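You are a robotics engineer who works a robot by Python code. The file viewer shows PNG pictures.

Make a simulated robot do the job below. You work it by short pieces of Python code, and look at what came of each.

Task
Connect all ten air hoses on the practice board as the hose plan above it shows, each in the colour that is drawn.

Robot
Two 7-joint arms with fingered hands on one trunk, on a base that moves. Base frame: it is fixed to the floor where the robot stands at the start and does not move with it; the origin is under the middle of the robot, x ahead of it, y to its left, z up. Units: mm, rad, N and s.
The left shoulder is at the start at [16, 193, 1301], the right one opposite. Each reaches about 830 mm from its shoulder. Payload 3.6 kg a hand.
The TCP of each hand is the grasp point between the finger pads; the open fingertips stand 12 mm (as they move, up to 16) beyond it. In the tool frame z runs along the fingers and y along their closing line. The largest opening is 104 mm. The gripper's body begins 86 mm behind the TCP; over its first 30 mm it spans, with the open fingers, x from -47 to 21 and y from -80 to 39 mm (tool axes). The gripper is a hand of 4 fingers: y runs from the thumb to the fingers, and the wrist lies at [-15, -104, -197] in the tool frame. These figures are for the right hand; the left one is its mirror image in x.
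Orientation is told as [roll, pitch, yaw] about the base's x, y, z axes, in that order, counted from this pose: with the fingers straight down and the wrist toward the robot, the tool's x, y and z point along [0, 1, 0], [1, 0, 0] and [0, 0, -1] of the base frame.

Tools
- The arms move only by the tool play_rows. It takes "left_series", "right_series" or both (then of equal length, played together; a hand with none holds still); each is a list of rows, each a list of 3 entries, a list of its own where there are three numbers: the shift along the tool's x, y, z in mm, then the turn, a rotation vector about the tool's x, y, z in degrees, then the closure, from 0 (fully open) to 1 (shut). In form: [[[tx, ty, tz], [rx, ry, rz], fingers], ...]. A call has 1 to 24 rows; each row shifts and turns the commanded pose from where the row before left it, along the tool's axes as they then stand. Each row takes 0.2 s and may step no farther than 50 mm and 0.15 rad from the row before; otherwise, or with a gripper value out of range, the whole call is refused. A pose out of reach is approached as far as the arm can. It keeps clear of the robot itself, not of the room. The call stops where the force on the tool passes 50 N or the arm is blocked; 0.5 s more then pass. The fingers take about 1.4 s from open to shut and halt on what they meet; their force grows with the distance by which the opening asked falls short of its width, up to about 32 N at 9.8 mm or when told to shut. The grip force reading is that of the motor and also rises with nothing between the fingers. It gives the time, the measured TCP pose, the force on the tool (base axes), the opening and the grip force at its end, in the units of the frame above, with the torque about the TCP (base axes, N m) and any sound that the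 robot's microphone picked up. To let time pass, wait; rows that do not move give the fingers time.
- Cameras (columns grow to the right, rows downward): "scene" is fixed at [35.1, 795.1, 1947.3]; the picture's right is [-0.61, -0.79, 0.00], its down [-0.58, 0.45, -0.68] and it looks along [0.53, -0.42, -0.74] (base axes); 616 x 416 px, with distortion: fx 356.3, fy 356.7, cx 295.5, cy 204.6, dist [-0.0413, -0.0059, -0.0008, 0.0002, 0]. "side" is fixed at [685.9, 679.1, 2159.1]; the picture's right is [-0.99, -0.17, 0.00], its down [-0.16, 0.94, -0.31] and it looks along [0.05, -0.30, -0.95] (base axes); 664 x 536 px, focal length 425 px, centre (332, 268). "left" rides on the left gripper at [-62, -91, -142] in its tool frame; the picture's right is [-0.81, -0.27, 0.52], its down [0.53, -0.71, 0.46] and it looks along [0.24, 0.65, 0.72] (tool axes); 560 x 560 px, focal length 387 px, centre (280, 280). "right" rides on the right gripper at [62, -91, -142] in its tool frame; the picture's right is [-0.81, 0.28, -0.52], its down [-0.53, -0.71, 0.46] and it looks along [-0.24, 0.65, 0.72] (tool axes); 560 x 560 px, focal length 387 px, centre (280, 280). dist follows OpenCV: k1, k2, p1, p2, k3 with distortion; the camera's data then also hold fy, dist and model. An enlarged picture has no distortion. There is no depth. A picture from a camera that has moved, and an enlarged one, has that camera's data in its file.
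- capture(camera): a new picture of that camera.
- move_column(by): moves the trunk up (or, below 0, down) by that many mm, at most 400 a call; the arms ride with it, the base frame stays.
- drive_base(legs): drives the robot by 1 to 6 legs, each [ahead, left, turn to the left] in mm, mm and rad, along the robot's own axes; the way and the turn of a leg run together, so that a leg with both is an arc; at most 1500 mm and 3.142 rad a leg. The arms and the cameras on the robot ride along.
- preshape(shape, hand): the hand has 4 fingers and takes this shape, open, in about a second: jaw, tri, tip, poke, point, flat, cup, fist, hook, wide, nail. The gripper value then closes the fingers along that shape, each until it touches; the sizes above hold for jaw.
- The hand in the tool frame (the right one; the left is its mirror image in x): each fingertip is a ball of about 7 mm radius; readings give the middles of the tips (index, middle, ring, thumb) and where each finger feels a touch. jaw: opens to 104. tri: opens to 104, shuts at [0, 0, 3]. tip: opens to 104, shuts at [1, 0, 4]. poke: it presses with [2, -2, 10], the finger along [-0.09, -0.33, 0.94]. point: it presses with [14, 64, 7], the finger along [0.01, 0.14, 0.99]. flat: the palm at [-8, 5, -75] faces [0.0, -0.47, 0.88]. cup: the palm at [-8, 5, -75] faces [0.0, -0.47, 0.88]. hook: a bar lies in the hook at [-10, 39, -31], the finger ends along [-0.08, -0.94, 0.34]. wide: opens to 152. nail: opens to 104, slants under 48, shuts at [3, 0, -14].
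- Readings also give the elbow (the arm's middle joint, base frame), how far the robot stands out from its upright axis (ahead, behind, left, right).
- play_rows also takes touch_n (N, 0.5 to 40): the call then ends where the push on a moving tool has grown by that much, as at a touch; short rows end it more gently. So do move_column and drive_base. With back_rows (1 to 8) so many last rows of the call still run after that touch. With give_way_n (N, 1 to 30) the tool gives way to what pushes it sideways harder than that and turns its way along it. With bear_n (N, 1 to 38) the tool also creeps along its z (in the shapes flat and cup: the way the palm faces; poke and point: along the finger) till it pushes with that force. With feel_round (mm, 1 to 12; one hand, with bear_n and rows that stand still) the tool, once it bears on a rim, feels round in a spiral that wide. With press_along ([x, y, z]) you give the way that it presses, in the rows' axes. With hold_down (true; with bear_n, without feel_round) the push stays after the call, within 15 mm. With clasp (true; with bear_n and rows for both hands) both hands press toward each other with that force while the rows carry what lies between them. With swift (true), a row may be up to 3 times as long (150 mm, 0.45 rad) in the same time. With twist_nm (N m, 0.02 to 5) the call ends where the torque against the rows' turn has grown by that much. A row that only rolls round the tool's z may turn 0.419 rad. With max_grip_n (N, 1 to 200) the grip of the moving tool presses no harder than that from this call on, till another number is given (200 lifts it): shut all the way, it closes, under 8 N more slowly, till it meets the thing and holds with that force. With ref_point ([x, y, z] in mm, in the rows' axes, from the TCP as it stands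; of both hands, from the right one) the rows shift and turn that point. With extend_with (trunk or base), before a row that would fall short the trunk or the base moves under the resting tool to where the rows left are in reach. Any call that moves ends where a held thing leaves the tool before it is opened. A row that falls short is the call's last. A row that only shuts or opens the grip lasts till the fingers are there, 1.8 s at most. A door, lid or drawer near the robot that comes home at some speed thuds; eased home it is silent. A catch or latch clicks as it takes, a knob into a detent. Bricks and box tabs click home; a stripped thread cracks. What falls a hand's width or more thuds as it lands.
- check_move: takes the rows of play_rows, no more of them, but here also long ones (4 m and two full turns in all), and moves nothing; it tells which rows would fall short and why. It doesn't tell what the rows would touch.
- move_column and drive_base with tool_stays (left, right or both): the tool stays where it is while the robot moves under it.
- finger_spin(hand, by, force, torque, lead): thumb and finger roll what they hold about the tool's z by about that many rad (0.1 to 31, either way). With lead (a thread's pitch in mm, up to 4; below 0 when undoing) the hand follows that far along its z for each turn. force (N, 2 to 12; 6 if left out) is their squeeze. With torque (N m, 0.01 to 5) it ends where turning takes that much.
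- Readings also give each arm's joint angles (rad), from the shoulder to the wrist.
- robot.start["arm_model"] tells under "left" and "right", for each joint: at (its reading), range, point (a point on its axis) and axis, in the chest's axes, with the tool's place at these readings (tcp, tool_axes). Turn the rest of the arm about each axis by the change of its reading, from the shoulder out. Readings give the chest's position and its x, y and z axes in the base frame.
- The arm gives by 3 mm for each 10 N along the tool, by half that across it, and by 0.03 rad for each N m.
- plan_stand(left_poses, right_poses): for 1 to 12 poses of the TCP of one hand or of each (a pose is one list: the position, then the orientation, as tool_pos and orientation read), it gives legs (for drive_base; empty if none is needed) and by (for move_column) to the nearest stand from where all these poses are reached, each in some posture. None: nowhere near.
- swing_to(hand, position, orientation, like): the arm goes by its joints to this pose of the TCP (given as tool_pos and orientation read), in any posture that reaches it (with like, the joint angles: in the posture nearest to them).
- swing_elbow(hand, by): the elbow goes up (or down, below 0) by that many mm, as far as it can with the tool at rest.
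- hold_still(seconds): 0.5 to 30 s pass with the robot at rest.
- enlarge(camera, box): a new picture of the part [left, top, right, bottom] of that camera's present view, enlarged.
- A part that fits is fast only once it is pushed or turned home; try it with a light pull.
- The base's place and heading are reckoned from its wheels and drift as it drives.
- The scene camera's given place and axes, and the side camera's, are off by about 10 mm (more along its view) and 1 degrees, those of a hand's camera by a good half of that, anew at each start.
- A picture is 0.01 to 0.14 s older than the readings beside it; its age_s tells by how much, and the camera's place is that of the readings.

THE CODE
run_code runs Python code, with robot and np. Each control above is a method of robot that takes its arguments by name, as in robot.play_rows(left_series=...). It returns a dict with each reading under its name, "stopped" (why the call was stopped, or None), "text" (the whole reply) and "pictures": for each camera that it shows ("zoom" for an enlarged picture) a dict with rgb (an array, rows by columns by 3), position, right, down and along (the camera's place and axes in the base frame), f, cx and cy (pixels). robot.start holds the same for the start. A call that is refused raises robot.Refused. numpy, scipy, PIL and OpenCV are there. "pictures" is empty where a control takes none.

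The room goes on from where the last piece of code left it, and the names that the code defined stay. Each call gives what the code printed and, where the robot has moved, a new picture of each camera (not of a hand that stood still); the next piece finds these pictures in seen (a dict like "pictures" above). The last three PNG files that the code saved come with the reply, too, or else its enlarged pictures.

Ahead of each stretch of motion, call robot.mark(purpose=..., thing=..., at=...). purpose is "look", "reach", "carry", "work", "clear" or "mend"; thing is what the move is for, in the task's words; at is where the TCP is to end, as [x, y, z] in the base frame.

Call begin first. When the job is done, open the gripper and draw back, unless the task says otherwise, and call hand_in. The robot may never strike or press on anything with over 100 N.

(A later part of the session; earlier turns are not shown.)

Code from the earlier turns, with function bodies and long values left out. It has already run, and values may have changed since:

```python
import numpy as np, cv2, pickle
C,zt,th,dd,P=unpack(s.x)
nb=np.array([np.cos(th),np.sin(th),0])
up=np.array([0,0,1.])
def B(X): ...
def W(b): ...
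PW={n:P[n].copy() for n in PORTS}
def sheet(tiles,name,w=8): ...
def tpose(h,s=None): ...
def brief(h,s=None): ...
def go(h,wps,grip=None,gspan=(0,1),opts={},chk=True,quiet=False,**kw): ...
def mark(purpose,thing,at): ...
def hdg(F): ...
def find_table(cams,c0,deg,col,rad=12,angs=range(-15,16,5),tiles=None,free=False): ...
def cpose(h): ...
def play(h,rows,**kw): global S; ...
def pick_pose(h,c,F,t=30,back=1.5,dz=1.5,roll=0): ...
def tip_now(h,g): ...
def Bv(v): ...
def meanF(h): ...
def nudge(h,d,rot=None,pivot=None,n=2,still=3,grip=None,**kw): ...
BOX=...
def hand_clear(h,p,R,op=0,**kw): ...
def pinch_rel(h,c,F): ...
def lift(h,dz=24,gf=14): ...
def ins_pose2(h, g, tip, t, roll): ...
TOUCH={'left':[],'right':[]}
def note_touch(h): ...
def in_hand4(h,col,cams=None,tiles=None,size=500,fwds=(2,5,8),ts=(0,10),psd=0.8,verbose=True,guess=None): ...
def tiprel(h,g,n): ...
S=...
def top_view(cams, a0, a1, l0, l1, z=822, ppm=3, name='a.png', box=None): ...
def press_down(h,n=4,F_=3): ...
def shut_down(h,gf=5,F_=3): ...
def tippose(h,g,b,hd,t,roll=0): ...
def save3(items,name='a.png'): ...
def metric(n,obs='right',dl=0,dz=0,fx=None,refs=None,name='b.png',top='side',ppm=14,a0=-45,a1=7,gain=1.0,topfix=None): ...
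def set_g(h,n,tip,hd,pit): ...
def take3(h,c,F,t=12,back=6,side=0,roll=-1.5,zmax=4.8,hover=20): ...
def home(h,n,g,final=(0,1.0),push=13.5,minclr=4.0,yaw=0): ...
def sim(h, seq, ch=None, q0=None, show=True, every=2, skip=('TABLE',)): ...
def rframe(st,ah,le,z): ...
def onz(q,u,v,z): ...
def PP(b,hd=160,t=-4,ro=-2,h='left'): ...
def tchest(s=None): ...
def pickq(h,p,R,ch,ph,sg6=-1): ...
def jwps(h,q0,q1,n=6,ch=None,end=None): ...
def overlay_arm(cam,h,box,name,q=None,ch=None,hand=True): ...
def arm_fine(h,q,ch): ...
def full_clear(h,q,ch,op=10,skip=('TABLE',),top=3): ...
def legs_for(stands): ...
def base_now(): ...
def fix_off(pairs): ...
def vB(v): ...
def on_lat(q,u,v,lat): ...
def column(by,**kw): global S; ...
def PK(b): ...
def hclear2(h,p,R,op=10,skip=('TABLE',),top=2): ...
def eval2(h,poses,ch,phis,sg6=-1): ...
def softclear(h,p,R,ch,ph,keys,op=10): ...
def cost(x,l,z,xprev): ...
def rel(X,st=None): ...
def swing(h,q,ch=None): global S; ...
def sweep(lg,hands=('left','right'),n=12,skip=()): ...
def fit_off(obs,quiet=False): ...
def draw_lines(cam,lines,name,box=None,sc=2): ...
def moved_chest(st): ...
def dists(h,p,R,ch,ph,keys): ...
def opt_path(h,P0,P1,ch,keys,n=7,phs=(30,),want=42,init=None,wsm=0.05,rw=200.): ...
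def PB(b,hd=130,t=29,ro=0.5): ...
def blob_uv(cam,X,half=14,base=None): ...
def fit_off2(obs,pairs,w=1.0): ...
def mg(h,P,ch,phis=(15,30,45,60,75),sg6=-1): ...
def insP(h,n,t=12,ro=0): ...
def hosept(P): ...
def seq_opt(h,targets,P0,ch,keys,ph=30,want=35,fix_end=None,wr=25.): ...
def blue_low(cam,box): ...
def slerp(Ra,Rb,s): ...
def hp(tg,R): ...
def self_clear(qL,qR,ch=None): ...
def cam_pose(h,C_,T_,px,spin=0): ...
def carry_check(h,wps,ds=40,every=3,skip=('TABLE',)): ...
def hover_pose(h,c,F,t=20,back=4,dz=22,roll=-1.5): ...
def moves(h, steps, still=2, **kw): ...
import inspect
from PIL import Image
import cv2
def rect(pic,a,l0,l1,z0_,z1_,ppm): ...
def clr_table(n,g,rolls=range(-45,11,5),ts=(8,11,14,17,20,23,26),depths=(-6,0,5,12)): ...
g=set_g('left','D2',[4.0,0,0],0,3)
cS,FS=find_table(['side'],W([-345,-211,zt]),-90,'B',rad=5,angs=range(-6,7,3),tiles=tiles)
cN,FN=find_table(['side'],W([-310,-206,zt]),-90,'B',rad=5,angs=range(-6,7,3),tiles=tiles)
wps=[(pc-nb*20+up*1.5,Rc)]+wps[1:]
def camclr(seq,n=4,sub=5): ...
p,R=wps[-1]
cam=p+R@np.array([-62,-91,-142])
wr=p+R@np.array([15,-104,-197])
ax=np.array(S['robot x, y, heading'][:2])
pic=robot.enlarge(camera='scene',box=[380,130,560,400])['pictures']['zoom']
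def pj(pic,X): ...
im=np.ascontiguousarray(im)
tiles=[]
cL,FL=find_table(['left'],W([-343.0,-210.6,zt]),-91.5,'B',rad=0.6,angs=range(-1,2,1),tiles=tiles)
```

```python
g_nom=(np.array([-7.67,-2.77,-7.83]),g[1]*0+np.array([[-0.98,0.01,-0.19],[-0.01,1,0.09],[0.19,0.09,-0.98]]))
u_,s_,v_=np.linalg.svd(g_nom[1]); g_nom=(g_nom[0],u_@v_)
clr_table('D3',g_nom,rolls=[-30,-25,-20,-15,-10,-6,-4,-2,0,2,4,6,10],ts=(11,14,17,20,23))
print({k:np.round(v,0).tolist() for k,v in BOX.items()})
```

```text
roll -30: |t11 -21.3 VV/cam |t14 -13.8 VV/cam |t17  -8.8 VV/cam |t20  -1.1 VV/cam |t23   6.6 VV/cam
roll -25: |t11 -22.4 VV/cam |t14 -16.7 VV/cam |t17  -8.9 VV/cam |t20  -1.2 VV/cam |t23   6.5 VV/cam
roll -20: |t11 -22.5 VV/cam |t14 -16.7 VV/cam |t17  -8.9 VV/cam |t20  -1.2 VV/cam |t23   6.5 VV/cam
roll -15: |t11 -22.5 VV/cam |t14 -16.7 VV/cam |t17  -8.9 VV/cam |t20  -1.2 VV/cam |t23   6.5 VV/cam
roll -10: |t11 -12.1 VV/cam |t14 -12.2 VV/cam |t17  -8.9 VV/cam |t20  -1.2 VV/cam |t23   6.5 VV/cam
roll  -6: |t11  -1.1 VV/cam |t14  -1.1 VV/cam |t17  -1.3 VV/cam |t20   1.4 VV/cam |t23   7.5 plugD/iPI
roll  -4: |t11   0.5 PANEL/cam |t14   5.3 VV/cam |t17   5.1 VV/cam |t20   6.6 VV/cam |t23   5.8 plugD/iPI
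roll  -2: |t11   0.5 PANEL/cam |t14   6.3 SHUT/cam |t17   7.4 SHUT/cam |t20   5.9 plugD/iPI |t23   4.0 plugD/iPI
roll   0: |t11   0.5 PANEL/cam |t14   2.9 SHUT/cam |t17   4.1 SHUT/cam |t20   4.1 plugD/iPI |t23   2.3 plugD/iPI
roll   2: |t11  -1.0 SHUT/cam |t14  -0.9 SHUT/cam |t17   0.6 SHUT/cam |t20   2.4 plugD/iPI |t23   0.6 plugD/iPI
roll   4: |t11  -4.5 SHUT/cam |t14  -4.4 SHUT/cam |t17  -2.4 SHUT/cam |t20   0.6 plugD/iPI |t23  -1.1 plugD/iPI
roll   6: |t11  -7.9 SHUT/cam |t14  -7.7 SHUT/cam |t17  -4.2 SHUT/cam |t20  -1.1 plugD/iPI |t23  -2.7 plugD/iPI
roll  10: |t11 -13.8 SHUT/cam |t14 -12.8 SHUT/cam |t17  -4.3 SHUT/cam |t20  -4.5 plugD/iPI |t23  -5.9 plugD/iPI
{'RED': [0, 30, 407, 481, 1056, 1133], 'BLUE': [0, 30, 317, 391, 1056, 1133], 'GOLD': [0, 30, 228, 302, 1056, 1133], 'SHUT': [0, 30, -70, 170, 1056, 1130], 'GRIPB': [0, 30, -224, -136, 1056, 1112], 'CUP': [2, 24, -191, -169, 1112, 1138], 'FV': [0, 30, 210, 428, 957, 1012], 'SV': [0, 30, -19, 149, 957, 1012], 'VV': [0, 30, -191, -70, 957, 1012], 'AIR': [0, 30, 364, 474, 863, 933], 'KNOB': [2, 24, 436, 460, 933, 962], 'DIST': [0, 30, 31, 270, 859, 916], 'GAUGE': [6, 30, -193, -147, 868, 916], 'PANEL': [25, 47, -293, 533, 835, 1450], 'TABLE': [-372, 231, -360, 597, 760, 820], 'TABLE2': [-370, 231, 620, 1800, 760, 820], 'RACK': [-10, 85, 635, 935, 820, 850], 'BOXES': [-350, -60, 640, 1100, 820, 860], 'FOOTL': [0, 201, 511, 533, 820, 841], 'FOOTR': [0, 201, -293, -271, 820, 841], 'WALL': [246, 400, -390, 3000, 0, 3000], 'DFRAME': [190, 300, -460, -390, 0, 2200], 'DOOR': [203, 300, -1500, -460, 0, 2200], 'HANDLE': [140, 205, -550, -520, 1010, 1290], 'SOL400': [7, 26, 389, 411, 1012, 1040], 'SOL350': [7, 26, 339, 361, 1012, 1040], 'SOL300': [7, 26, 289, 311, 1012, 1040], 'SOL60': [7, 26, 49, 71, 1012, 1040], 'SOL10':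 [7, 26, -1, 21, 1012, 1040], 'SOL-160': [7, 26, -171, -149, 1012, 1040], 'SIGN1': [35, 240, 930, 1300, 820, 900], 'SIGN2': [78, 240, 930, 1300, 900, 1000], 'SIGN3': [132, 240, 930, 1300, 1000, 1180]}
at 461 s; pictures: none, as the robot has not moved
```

```python
ok=take3('left',cL,FL,t=15,back=6,side=-0.5,roll=-2,hover=14)
print(ok)
if ok is not False:
    mark('carry','blue hose plug to DISTRIBUTOR 3',PW['D3']-nb*20)
    lift('left',24,gf=14)
    TOUCH['left']=[];note_touch('left')
    tiles=[]; g=in_hand4('left','B',cams=['left'],tiles=tiles,ts=(10,15,20)); sheet(tiles,'a.png',3)
```

```text
low: pinch rel [-6.8  2.7  7.1] [-2.2, 3.0, 11.9] None
pressed: pinch rel [-5.6  0.  10.9] [-1.91  1.41  6.33] [[-0.2, 29.2, -9.0], None, None, None]
NOT SHUT
False
at 463 s; pictures: scene, left, side
```

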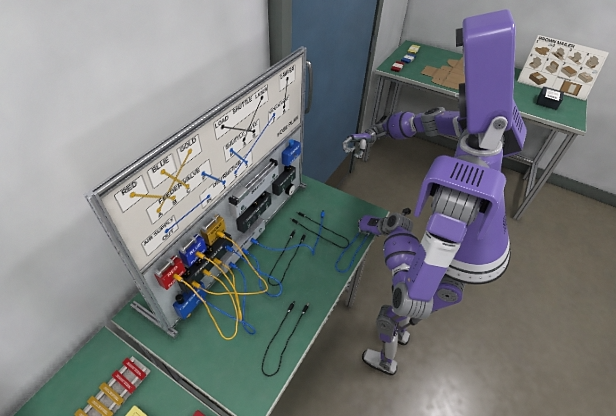

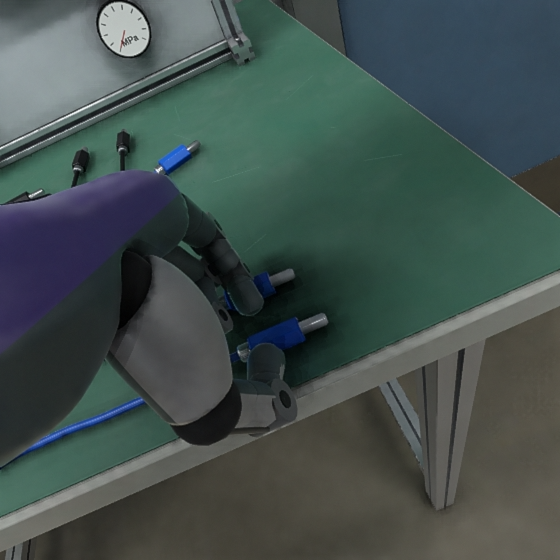

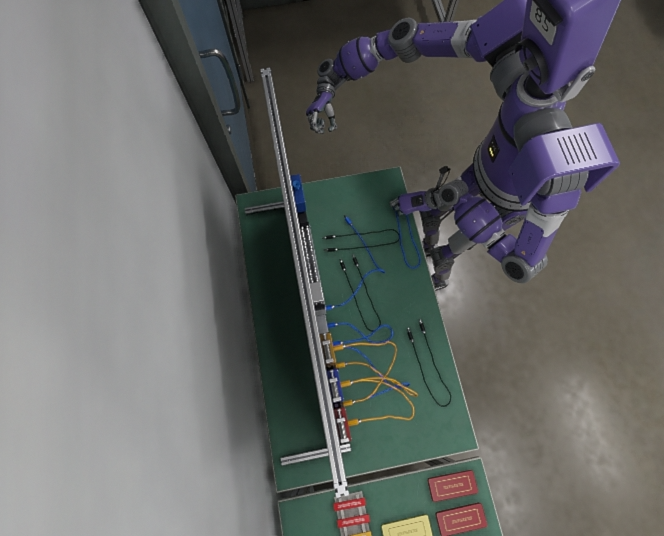

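```python
mark('mend','neighbouring blue plug, nudged aside to make room for the finger',tpose('left')[0]+nb*12)
p,R=cpose('left')
rows=[]
for i in range(6):
    rows.append([(R.T@(nb*2.0)).tolist(),[0,0,0],float(0.81-0.23*(i+1)/6)])
rows.append([[0,0,0],[0,0,0],0.58])
play('left',rows,bear_n=2.5,press_along=(R.T@(-up)).tolist())
brief('left')
tiles=[]
cN2,FN2=find_table(['left'],cN+nb*15,hdg(FN)+5,'B',rad=12,angs=range(-10,16,5),tiles=tiles)
sheet(tiles,'a.png',4)
```

```text
left t 465.2 tcp [-330.67 -206.64  823.3 ] F(a,l,z) [-1.55  0.71  4.8 ] w 45.6 gf 0.0 tips [-0.9, 31.3, -13.6] [-1.3, -29.5, -15.0] q [ 0.15  0.48 -1.03  2.09 -0.32 -1.13  1.26] el [-575.  121. 1007.] stopped: None
   | left_touch: [[3.4, 31.0, -6.9], -, -, -] | left joints allow a turn about the tool's z of: [5.934, -0.175] | stops so far: 1
plug [-294.13 -206.27  825.47] hdg -90.9 pitch 0.0 roll 2 score 0.66 inl 85/131
at 465 s; pictures: scene, left, side, a.png
```

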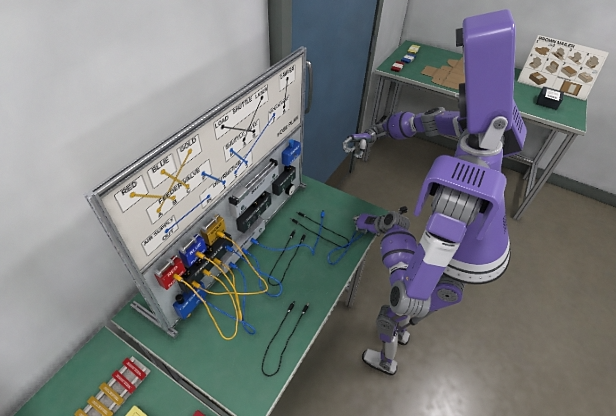

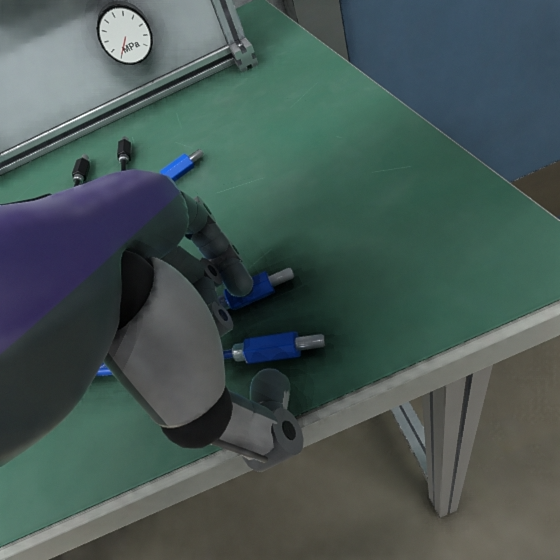

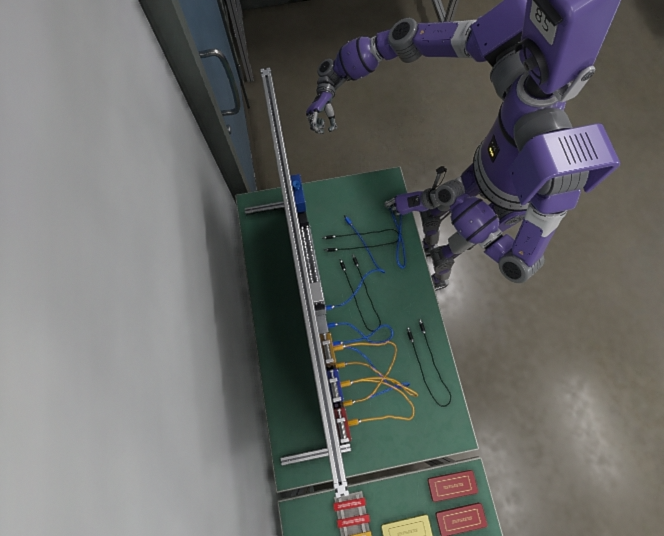

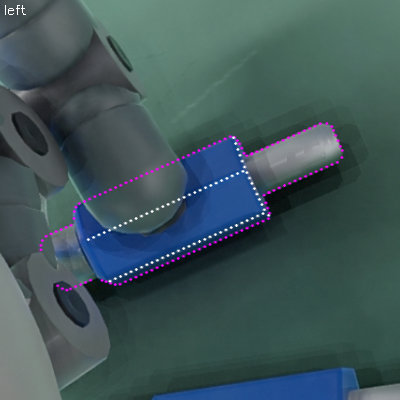

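```python
tiles=[]
cL,FL=find_table(['left'],W([-338,-209,zt]),-102,'B',rad=8,angs=range(-10,11,4),tiles=tiles)
sheet(tiles,'a.png',4)
top_view(['side'],-390,-240,-260,60,z=823,ppm=3,name='c.png')
save3([('scene',W([-320,-40,830]),110),('right',W([-320,-100,830]),140)],'b.png')
```

```text
plug [-332.79 -207.7   825.47] hdg -108.4 pitch -0.0 roll 2 score 0.88 inl 93/128
Traceback (most recent call last):
  File "code350", line 5, in <module>
    save3([('scene',W([-320,-40,830]),110),('right',W([-320,-100,830]),140)],'b.png')
    ~~~~~^^^^^^^^^^^^^^^^^^^^^^^^^^^^^^^^^^^^^^^^^^^^^^^^^^^^^^^^^^^^^^^^^^^^^^^^^^^^
  File "code163", line 4, in save3
    z_=zoom_at(cam,X,half); im=z_['rgb']
                               ~~^^^^^^^
TypeError: 'NoneType' object is not subscriptable
at 465 s; pictures: a.png, c.png
```

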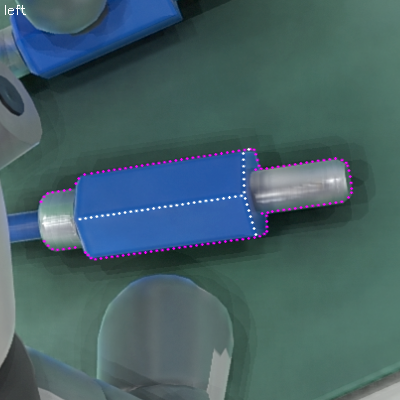

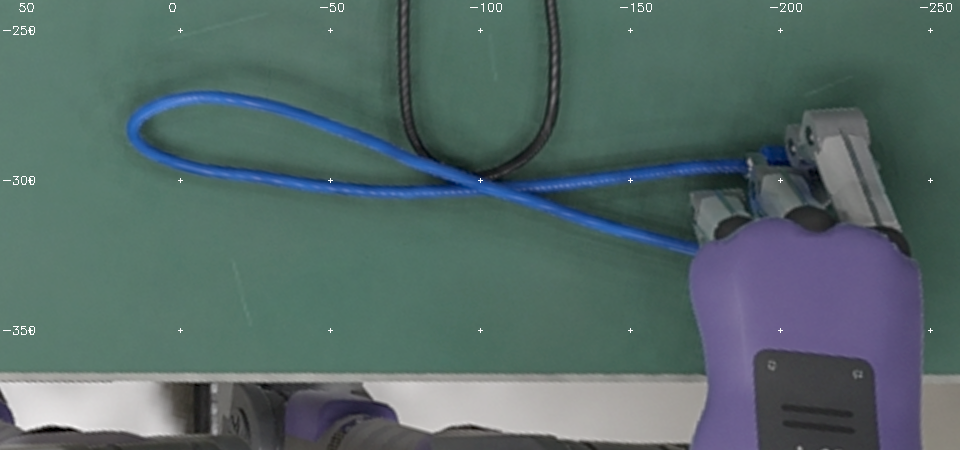

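```python
pc,Rc=cpose('left')
mark('reach','blue hose (DISTRIBUTOR 3 to SHUTTLE VALVE P), first plug',cL)
hp=hover_pose('left',cL,FL,t=13,back=6,dz=16,roll=-3)
print(B(hp[0]).round(1),B(pc).round(1))
wps=[(pc+up*6,Rc),hp]
_=carry_check('left',wps,ds=8,every=2)
go('left',wps,grip=0.83,gspan=(0.35,1),ds=6)
tiles=[]
cL,FL=find_table(['left'],cL,hdg(FL),'B',rad=8,angs=range(-10,15,4),tiles=tiles)
cN2,FN2=find_table(['left'],cN2,hdg(FN2),'B',rad=8,angs=range(-10,11,5),tiles=tiles)
sheet(tiles,'a.png',4)
top_view(['side'],-390,-240,-260,60,z=823,ppm=3,name='c.png')
```

```text
[-330.3 -202.8  829.2] [-330.7 -206.6  823.3]
   1 [-331. -206.  829.] [ 0.17  0.5  -1.04  2.12 -0.28 -1.13  1.21] e 0.0 [(281.1, 'GAUGE', 'iPIP')] el [-569.  127. 1013.]
   3 [-330. -203.  829.] [ 0.26  0.58 -1.09  2.12 -0.13 -1.03  1.07] e 0.0 [(282.6, 'GAUGE', 'iPIP')] el [-545.  149. 1025.]
   4 [-330. -203.  829.] [ 0.28  0.6  -1.1   2.12 -0.1  -1.02  1.05] e 0.1 [(283.0, 'FOOTR', 'iPIP')] el [-540.  152. 1028.]
left t 466.7 tcp [-329.23 -201.83  828.8 ] F(a,l,z) [ 1.32  0.35 -0.2 ] w 20.8 gf 6.0 tips [-2.6, 14.6, -15.2] [-2.4, -17.1, -15.5] q [ 0.28  0.59 -1.09  2.11 -0.1  -1.02  1.03] el [-544.  151. 1028.] stopped: None
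   | left joints allow a turn about the tool's z of: [1.396, -0.873] | stops so far: 1
   rows 5 err [ 0.7  1.2 -0.4] [0.1  0.42 0.23]
plug [-333.69 -207.02  825.47] hdg -108.8 pitch -0.0 roll 3 score 0.69 inl 83/131
plug [-294.76 -205.76  825.47] hdg -89.2 pitch 0.0 roll 1 score 0.37 inl 47/127
at 467 s; pictures: scene, left, side, a.png, c.png
```

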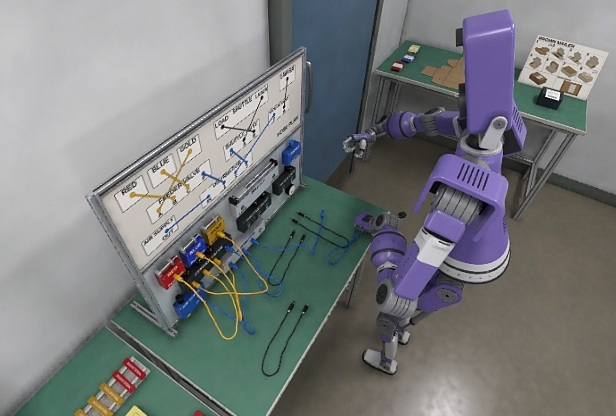

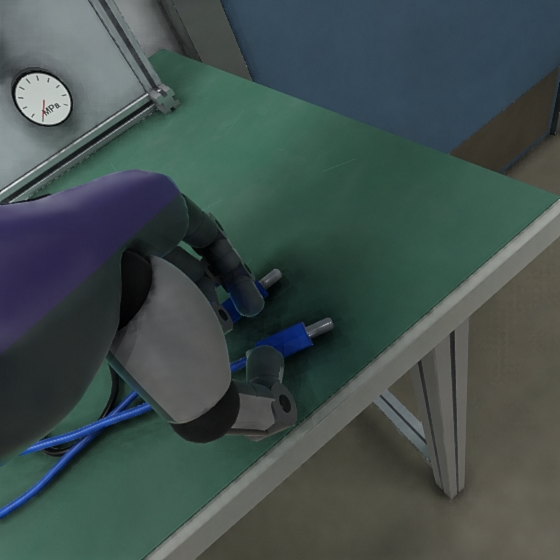

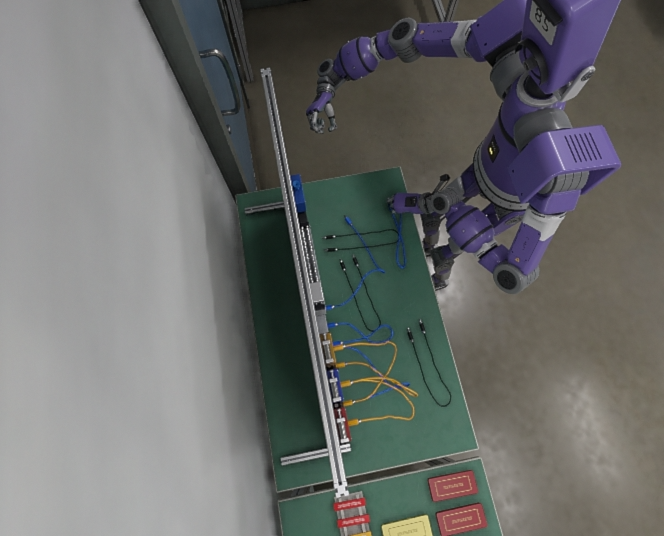

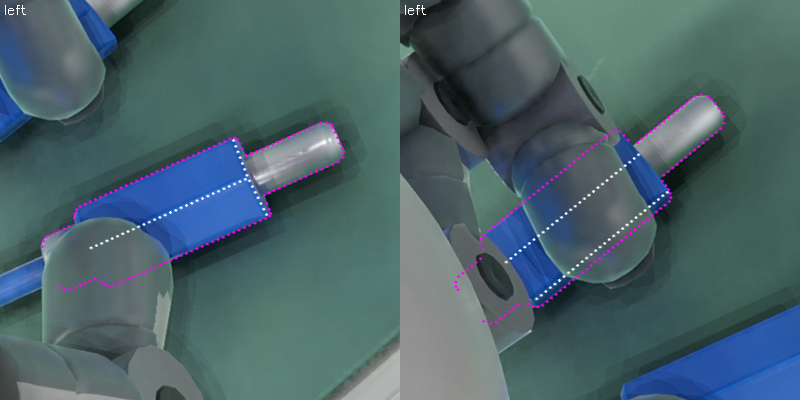

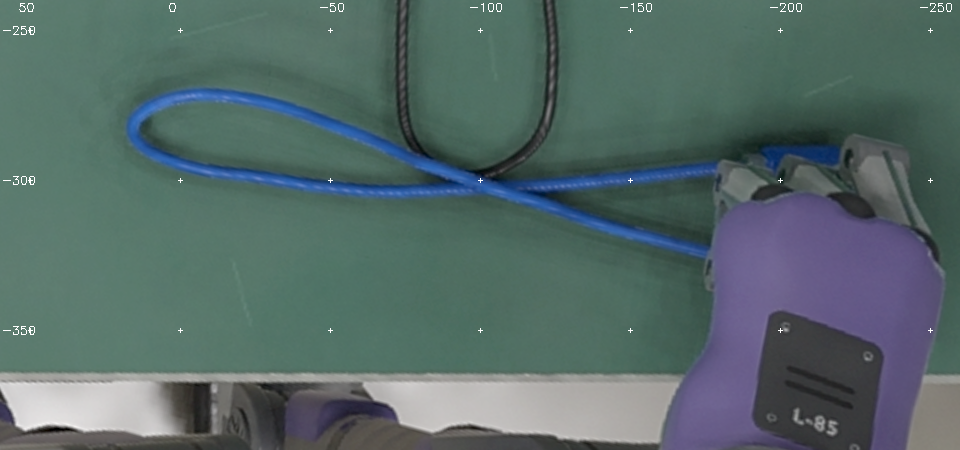

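```python
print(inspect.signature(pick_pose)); 
ydir=FL[:,1] if abs(FL[2,1])<0.5 else None
ydir=Bv(np.array([np.cos(np.radians(hdg(FL)+90)),np.sin(np.radians(hdg(FL)+90)),0]))
print(vB(ydir).round(2), pinch_rel('left',cL,FL))
p1,R1=hover_pose('left',cL,FL,t=13,back=6,dz=8.5,roll=-3.5)
wps=[(p1,R1),(p1-ydir*4.5-up*0.3,R1),(p1-ydir*8.5-up*1.0,R1),(p1-ydir*9-up*3.0,R1)]
go('left',wps,ds=3,blend=0.3,meas=True,opts=dict(touch_n=4))
print(pinch_rel('left',cL,FL))
tiles=[]
cL2,FL2=find_table(['left'],cL-ydir*6,hdg(FL)-2,'B',rad=4,angs=range(-6,7,3),tiles=tiles)
cN3,FN3=find_table(['left'],cN2,hdg(FN2),'B',rad=3,angs=range(-5,6,5),tiles=tiles)
print(pinch_rel('left',cL2,FL2))
sheet(tiles,'a.png',4)
```

```text
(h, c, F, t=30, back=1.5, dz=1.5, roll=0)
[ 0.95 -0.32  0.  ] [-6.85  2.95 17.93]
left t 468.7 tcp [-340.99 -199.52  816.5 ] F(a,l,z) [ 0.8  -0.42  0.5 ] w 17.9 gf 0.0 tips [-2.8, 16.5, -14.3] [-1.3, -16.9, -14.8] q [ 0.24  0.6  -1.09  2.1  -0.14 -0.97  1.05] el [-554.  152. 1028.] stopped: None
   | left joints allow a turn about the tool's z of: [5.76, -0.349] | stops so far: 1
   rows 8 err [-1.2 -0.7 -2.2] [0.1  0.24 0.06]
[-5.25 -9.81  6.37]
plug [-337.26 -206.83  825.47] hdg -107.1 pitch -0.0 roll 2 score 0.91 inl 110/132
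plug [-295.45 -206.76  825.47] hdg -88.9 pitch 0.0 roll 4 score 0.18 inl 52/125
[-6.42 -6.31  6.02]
at 469 s; pictures: scene, left, side, a.png
```

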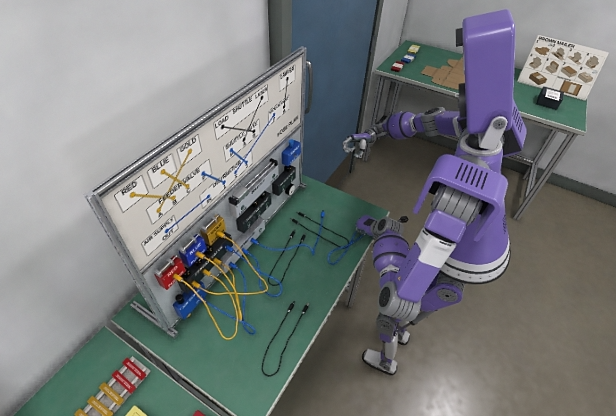

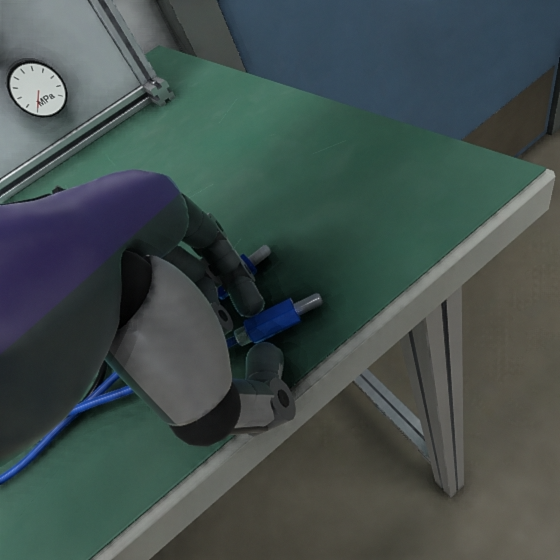

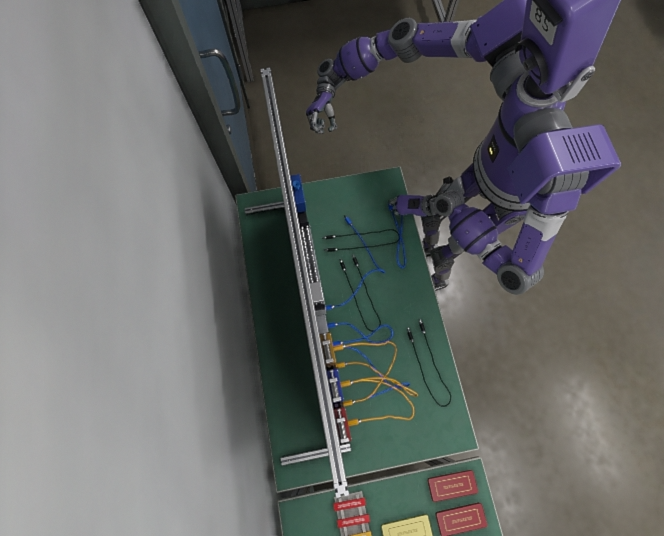

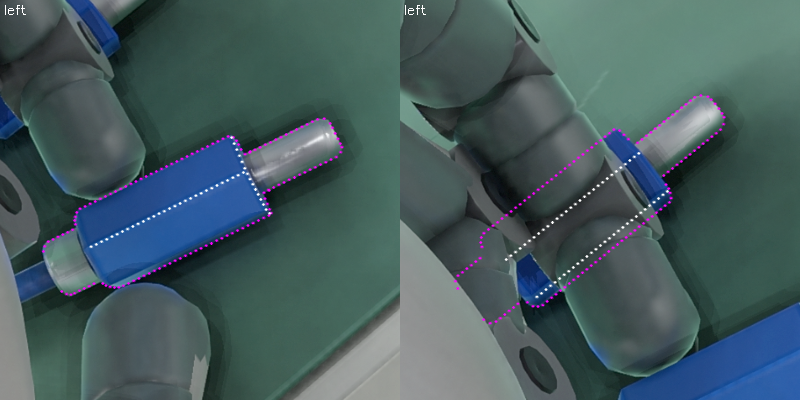

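```python
press_down('left',n=5,F_=3)
pr=pinch_rel('left',cL2,FL2); print(pr,meanF('left'),S['left_touch'])
if pr[2]<4.9:
    shut_down('left')
    print(pinch_rel('left',cL2,FL2),S['left_grip_width'],S['left_gripper_force'],S['left_fingertips'],S['left_touch'])
save3([('left',cL2,35)],'a.png')
```

```text
[-7.12 -4.98  2.66] [-0.22  0.37  1.42] [[-2.6, 10.5, -11.0], None, None, [1.2, -18.9, -7.6]]
[-7.21 -6.29  2.51] 12.6 5.4 [[-2.9, 14.5, -15.6], [9.6, -2.4, -56.3], [24.1, -5.4, -64.2], [-1.1, -10.7, -15.5]] [[-1.7, 9.5, -12.1], None, None, [0.0, -7.4, -10.7]]
at 472 s; pictures: scene, left, side, a.png
```

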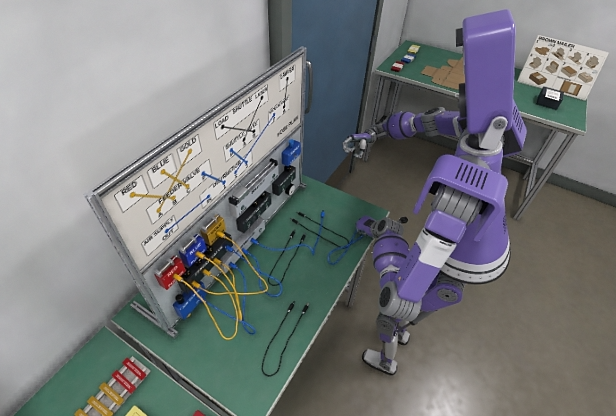

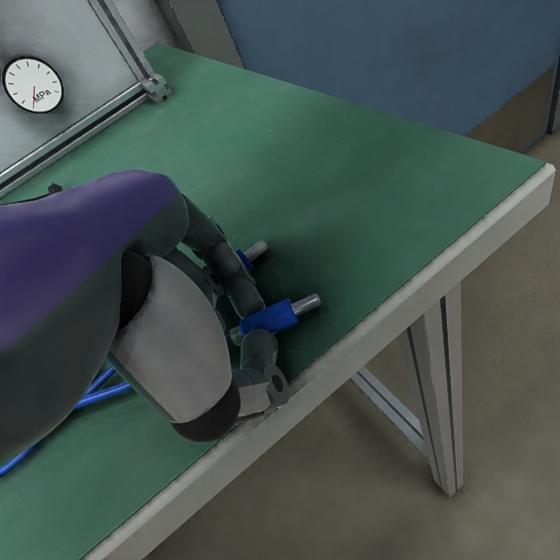

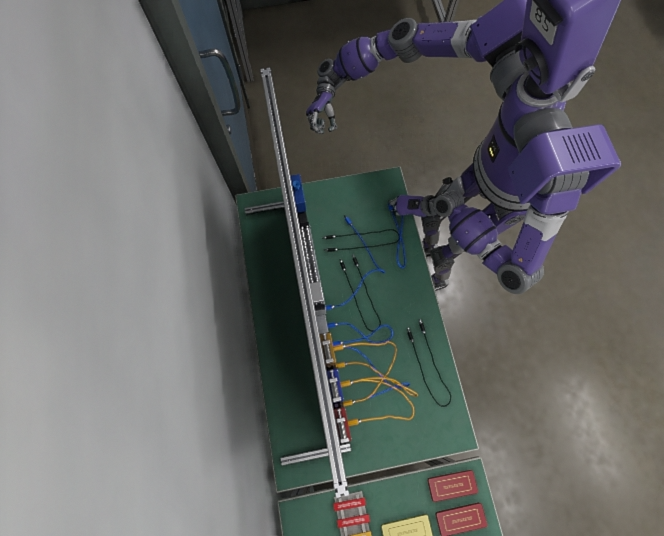

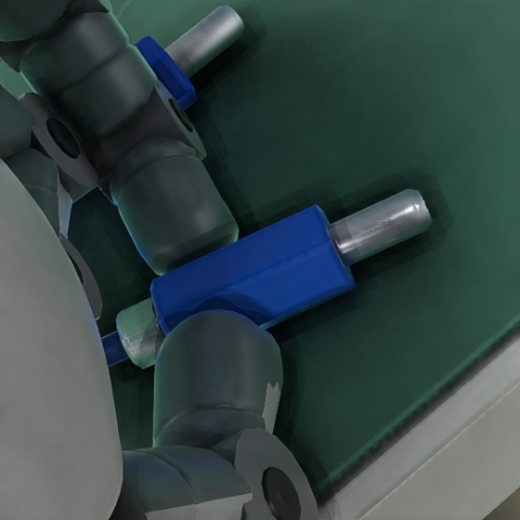

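```python
mark('carry','blue hose plug to DISTRIBUTOR 3',PW['D3']-nb*20)
lift('left',24,gf=14)
TOUCH['left']=[];note_touch('left')
tiles=[]; g=in_hand4('left','B',cams=['left'],tiles=tiles,ts=(10,15,20)); sheet(tiles,'a.png',3)
```

```text
left t 473.5 tcp [-340.53 -197.77  834.1 ] F(a,l,z) [-0.65  0.25  0.6 ] w 10.1 gf 6.0 tips [-3.3, 13.0, -13.9] [-2.8, -10.0, -16.4] q [ 0.24  0.61 -1.09  2.16 -0.13 -1.02  1.03] el [-551.  157. 1029.] stopped: None
   | left_touch: [[-1.0, 6.5, -10.7], -, -, [-2.0, -3.4, -11.1]] | left joints allow a turn about the tool's z of: [1.396, -0.349] | stops so far: 1
in hand ['left'] seat [ -3.3    1.55 -10.9 ] c [-11.55   2.62 -10.2 ] tip [-36.15   2.26  -5.74] tilt 10.3 yaw -0.8 | tip world [-349.99 -230.41  847.87] hdg -109.6 pitch 2.6 score 163 inl 136/174
    runners-up [(160, 0.0), (160, -0.0), (160, -0.0), (159, 0.1), (159, 0.0)]
at 473 s; pictures: scene, left, side, a.png
```

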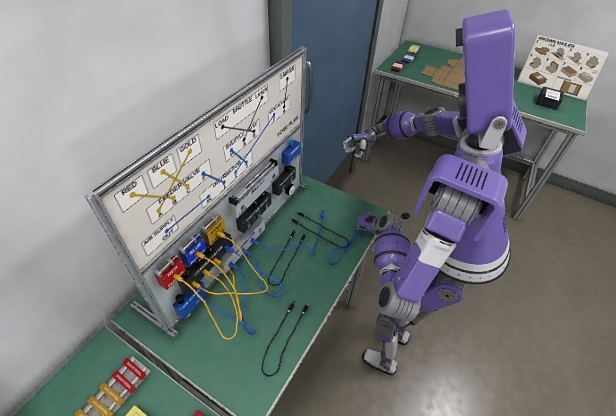

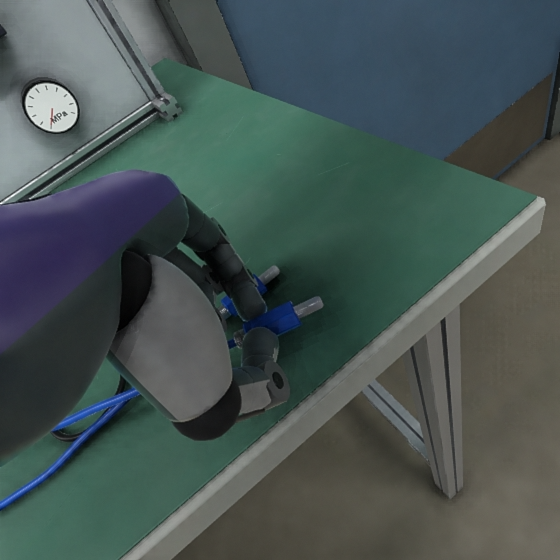

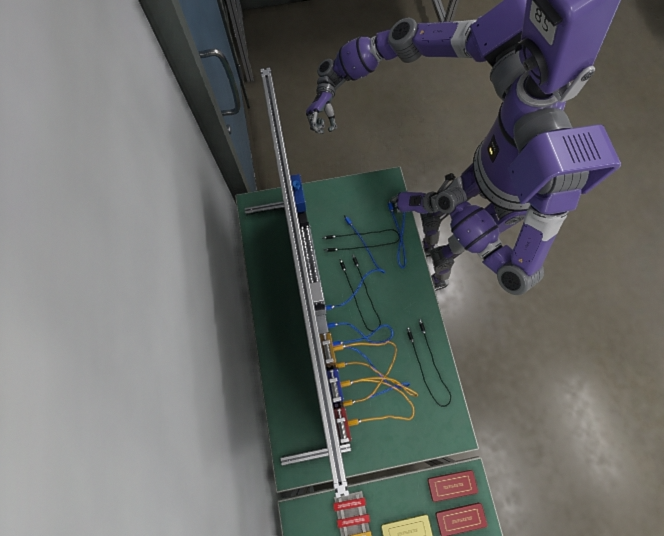

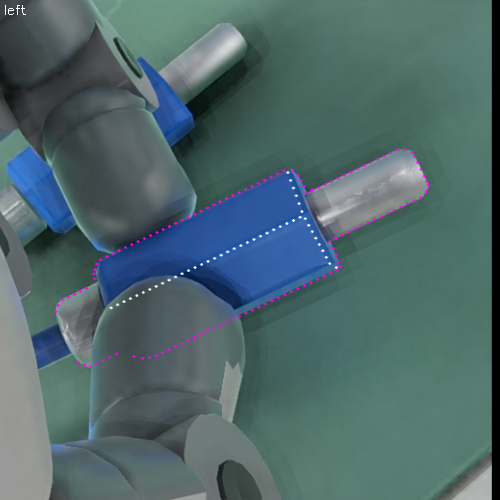

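```python
clr_table('D3',g,rolls=[-8,-6,-4,-2,0],ts=(11,14,17,20))
wps=[tippose('left',g,[-335,-218,895],-103,13,-3),tippose('left',g,[-255,-115,925],-75,14,-3),tippose('left',g,[-145,10,918],-32,15,-3),tippose('left',g,[-52,55,889],-4,16,-3),ins_pose2('left',g,PW['D3']-nb*10,16,-3)]
_=carry_check('left',wps,every=2)
```

```text
roll  -8: |t11 -11.4 VV/cam |t14 -11.6 VV/cam |t17  -6.6 VV/cam |t20   0.9 VV/cam
roll  -6: |t11  -6.8 VV/cam |t14  -7.0 VV/cam |t17  -6.3 VV/cam |t20   0.9 VV/cam
roll  -4: |t11  -0.6 VV/cam |t14  -0.8 VV/cam |t17  -0.6 VV/cam |t20   3.1 VV/cam
roll  -2: |t11   3.2 PANEL/cam |t14   5.7 VV/cam |t17   5.7 VV/cam |t20   5.3 plugD/iPI
roll   0: |t11   3.2 PANEL/cam |t14   6.2 SHUT/cam |t17   5.5 plugD/iPI |t20   3.9 plugD/iPI
   1 [-324. -176.  882.] [ 0.24  0.63 -1.    2.32 -0.1  -1.21  1.09] e 0.0 [(271.6, 'VV', 'iPIP')] el [-549.  163. 1033.]
   3 [-291. -124.  899.] [ 0.21  0.68 -0.86  2.36 -0.1  -1.31  1.23] e 0.0 [(237.2, 'VV', 'iPIP')] el [-555.  176. 1042.]
   5 [-258.  -75.  910.] [ 0.2   0.68 -0.73  2.35 -0.1  -1.42  1.36] e 0.0 [(207.4, 'VV', 'iPIP')] el [-554.  180. 1044.]
   7 [-227.  -37.  907.] [ 0.22  0.62 -0.65  2.27 -0.14 -1.52  1.47] e 0.0 [(182.3, 'SV', 'iPIP')] el [-548.  165. 1035.]
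   9 [-196.   -0.  905.] [ 0.27  0.55 -0.57  2.16 -0.19 -1.61  1.56] e 0.0 [(155.4, 'plugD2', 'iPIP')] el [-533.  147. 1026.]
   11 [-161.   31.  899.] [ 0.36  0.45 -0.52  1.98 -0.24 -1.69  1.66] e 0.0 [(117.6, 'plugD2', 'iPIP')] el [-506.  121. 1019.]
   13 [-114.   46.  883.] [ 0.5   0.31 -0.49  1.69 -0.33 -1.72  1.78] e 0.0 [(76.0, 'plugD2', 'iPIP')] el [-461.   81. 1019.]
   15 [-57.  57. 868.] [ 0.71  0.17 -0.45  1.26 -0.39 -1.67  1.93] e 0.1 [(25.1, 'plugD2', 'i')] el [-401.   39. 1043.]
   16 [-43.  58. 865.] [ 0.77  0.14 -0.45  1.16 -0.39 -1.64  1.96] e 0.0 [(14.6, 'plugD2', 'i')] el [-386.   30. 1053.]
at 473 s; pictures: none, as the robot has not moved
```

```python
wps=wps[:3]+[tippose('left',g,[-52,55,889],-4,15,-1),ins_pose2('left',g,PW['D3']-nb*10,15,-1)]
mark('carry','blue hose plug to DISTRIBUTOR 3',wps[-1][0])
go('left',wps,ds=38)
metric('D3',obs='right',refs=['D3'],name='b.png',ppm=18)
top_view(['side'],-400,20,-330,330,z=823,ppm=1.4,name='a.png')
```

```text
left t 477.4 tcp [-40.76  56.51 865.4 ] F(a,l,z) [-0.63  0.03  0.  ] w 7.6 gf 6.8 tips [-3.2, 11.6, -14.3] [-2.4, -9.0, -14.8] q [ 0.78  0.13 -0.41  1.14 -0.36 -1.62  1.94] el [-381.   29. 1055.] stopped: None
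   | left_touch: [[-2.0, 7.7, -10.7], -, -, [-1.1, -3.5, -9.9]] | left joints allow a turn about the tool's z of: [2.094, -0.873] | stops so far: 1
   rows 17 err [ 2.6  0.4 -0.7] [-0.53 -0.32 -0.02]
ring fix right [('D3', 82)] [ 1.08 -0.58 -1.13]
at 478 s; pictures: scene, left, side, b.png, a.png
```

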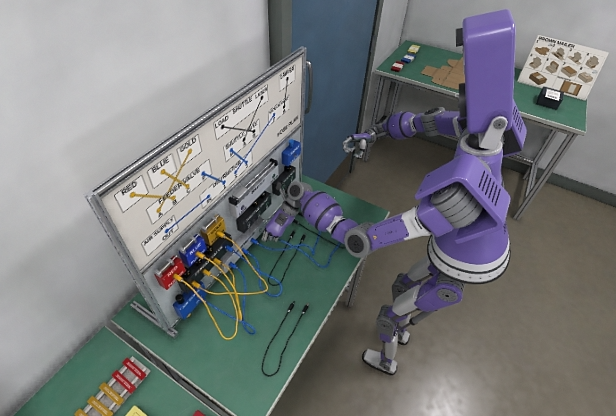

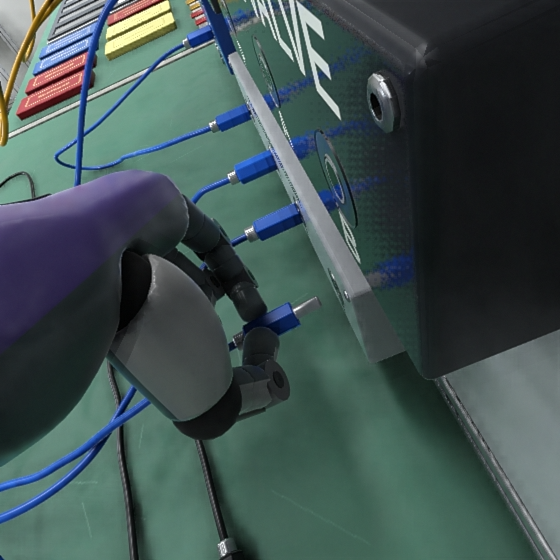

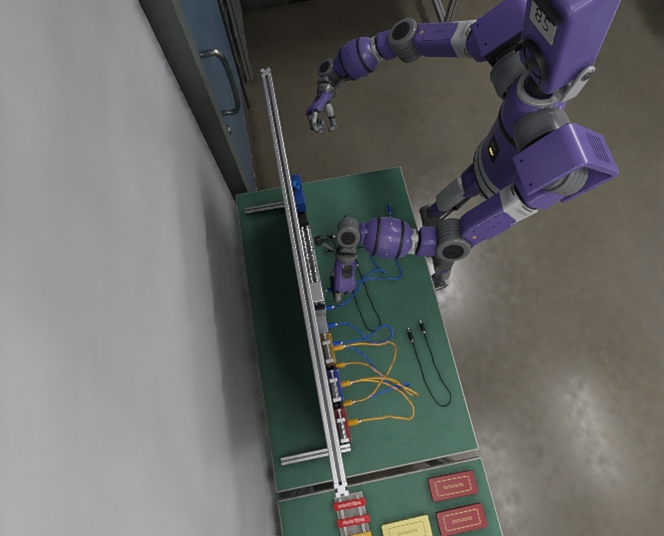

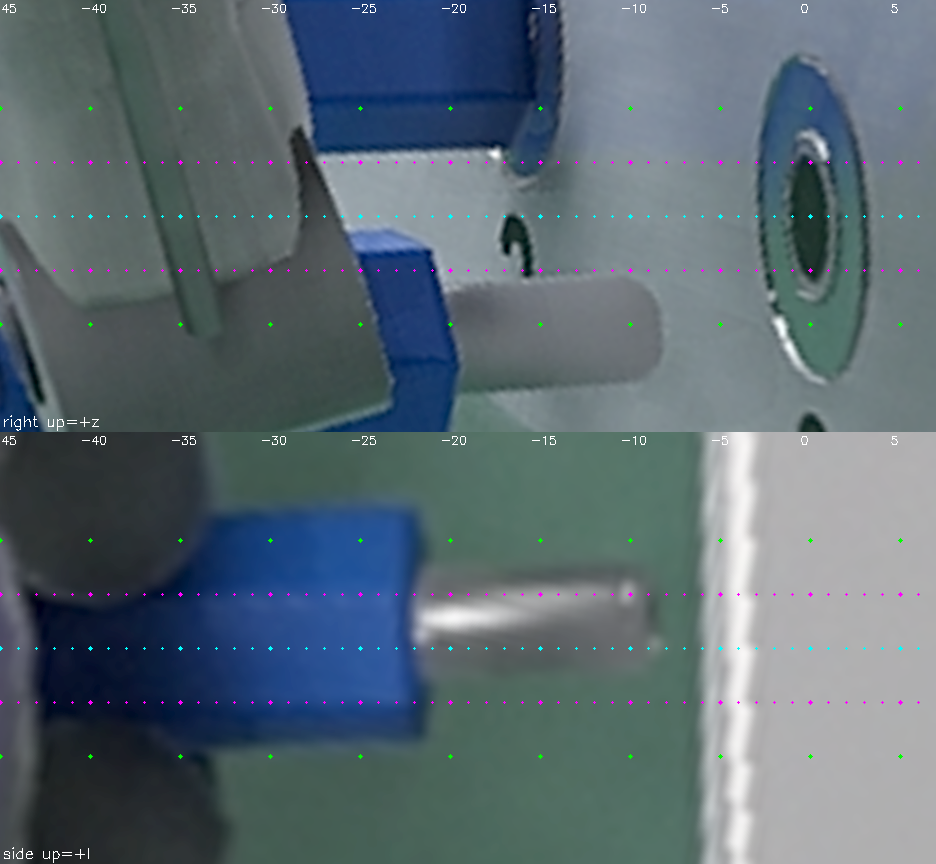

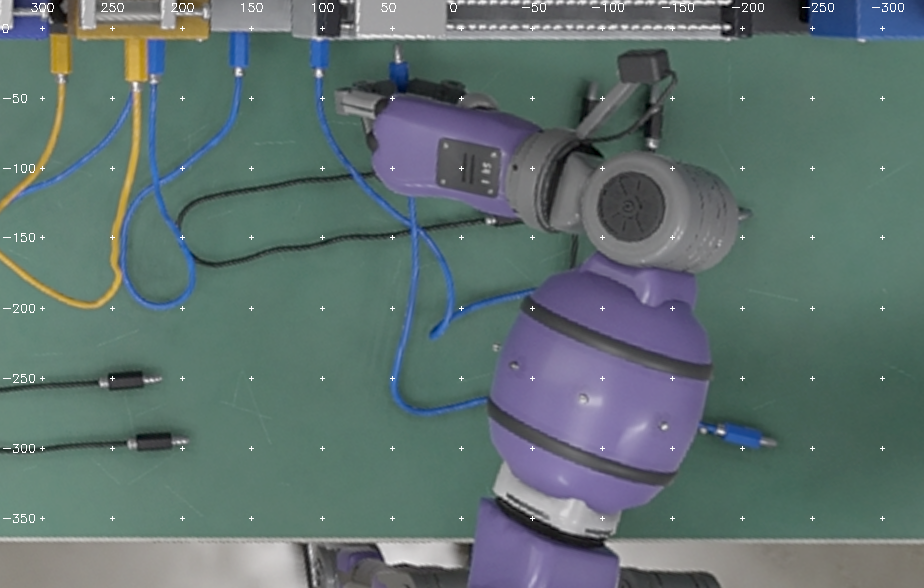

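```python
g=set_g('left','D3',[-8.8,0.1,-6.1],2,4.5)
mark('work','blue hose plug into DISTRIBUTOR 3',tpose('left')[0]+nb*21+up*6)
nudge('left',[6.8,-0.1,6.0],rot=[0,1,-1],pivot=tip_now('left',g),n=3,still=2,max_grip_n=20)
metric('D3',obs='right',refs=['D3'],name='b.png',ppm=18)
print(hand_clear('left',*tpose('left'),top=3))
```

```text
moved [5.77 0.76 4.9 ] F [-0.3  -0.33  0.23] gf 10.3 w 6.9 tips [-3.2, 11.6, -14.3] [-2.4, -9.0, -14.8]  []
ring fix right [('D3', 79)] [ 1.13 -0.62 -1.26]
[(10.9, 'SHUT', 'cam'), (12.6, 'plugD2', 'iPIP'), (15.6, 'VV', 'cam')]
at 479 s; pictures: scene, left, side, b.png
```

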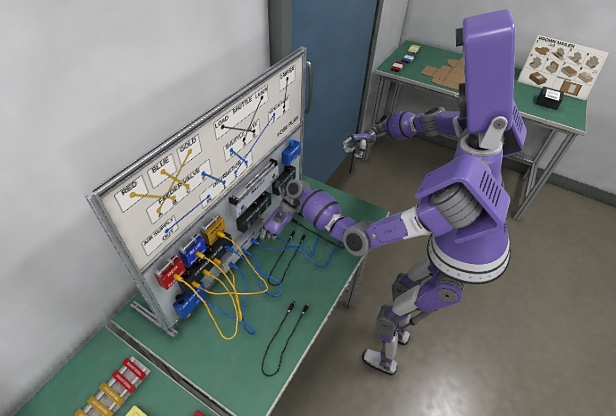

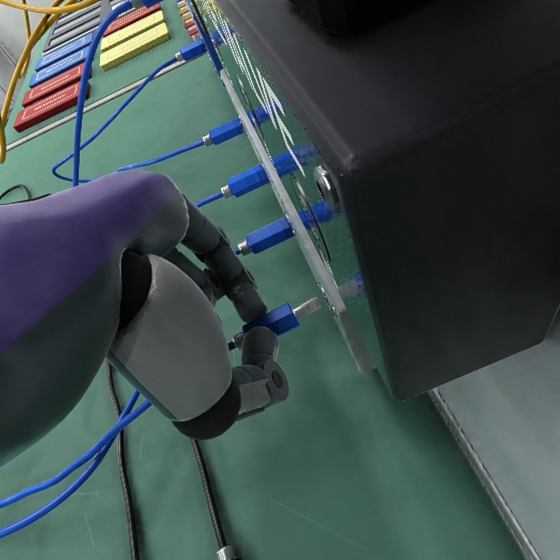

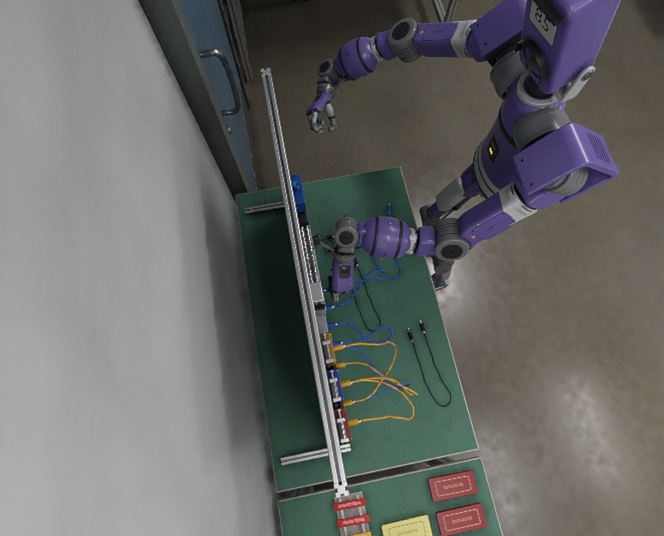

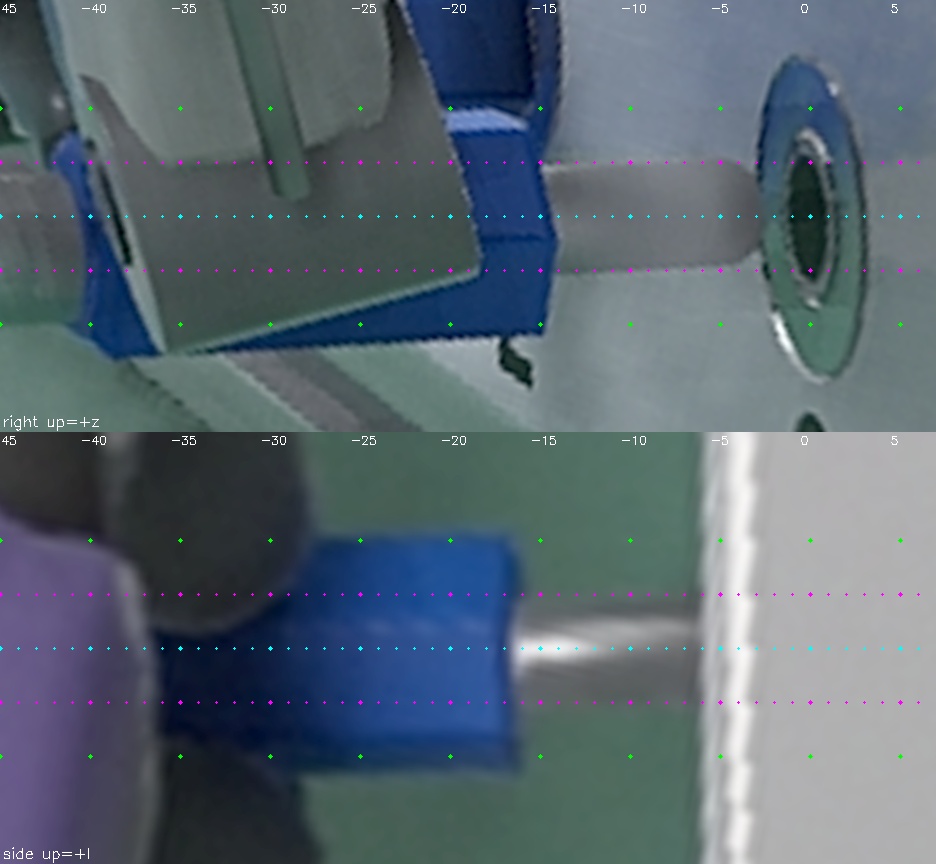

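```python
g=set_g('left','D3',[-3.6,-0.4,0.35],0.5,3.3)
moves('left',[[1.8,0.4,-0.3],[2.5,0,0],[2.5,0,0.1],[2.2,0,0.4]],still=2,touch_n=9,max_grip_n=32)
t_=tiprel('left',g,'D3'); F_=meanF('left'); print(t_,F_,hand_clear('left',*tpose('left'),top=3))
if S['stopped'] is None and t_[0]>3.5 and abs(F_[0])<7.5:
    print(home('left','D3',g,final=(0,0.8)))
metric('D3',obs='right',refs=['SV_A','SV_B'],name='b.png',ppm=18)
```

```text
moved [ 6.7 -1.2  1. ] F [-4.8 -0.1 -2.8] w 6.0 gf 31.6 None []
[ 3.07 -1.94  1.54] [-4.76 -0.06 -2.8 ] [(6.7, 'SHUT', 'cam'), (12.1, 'plugD2', 'iPIP'), (13.8, 'VV', 'cam')]
ring fix right [('SV_A', 81), ('SV_B', 80)] [ 1.  -0.5 -1. ]
at 481 s; pictures: scene, left, side, b.png
```

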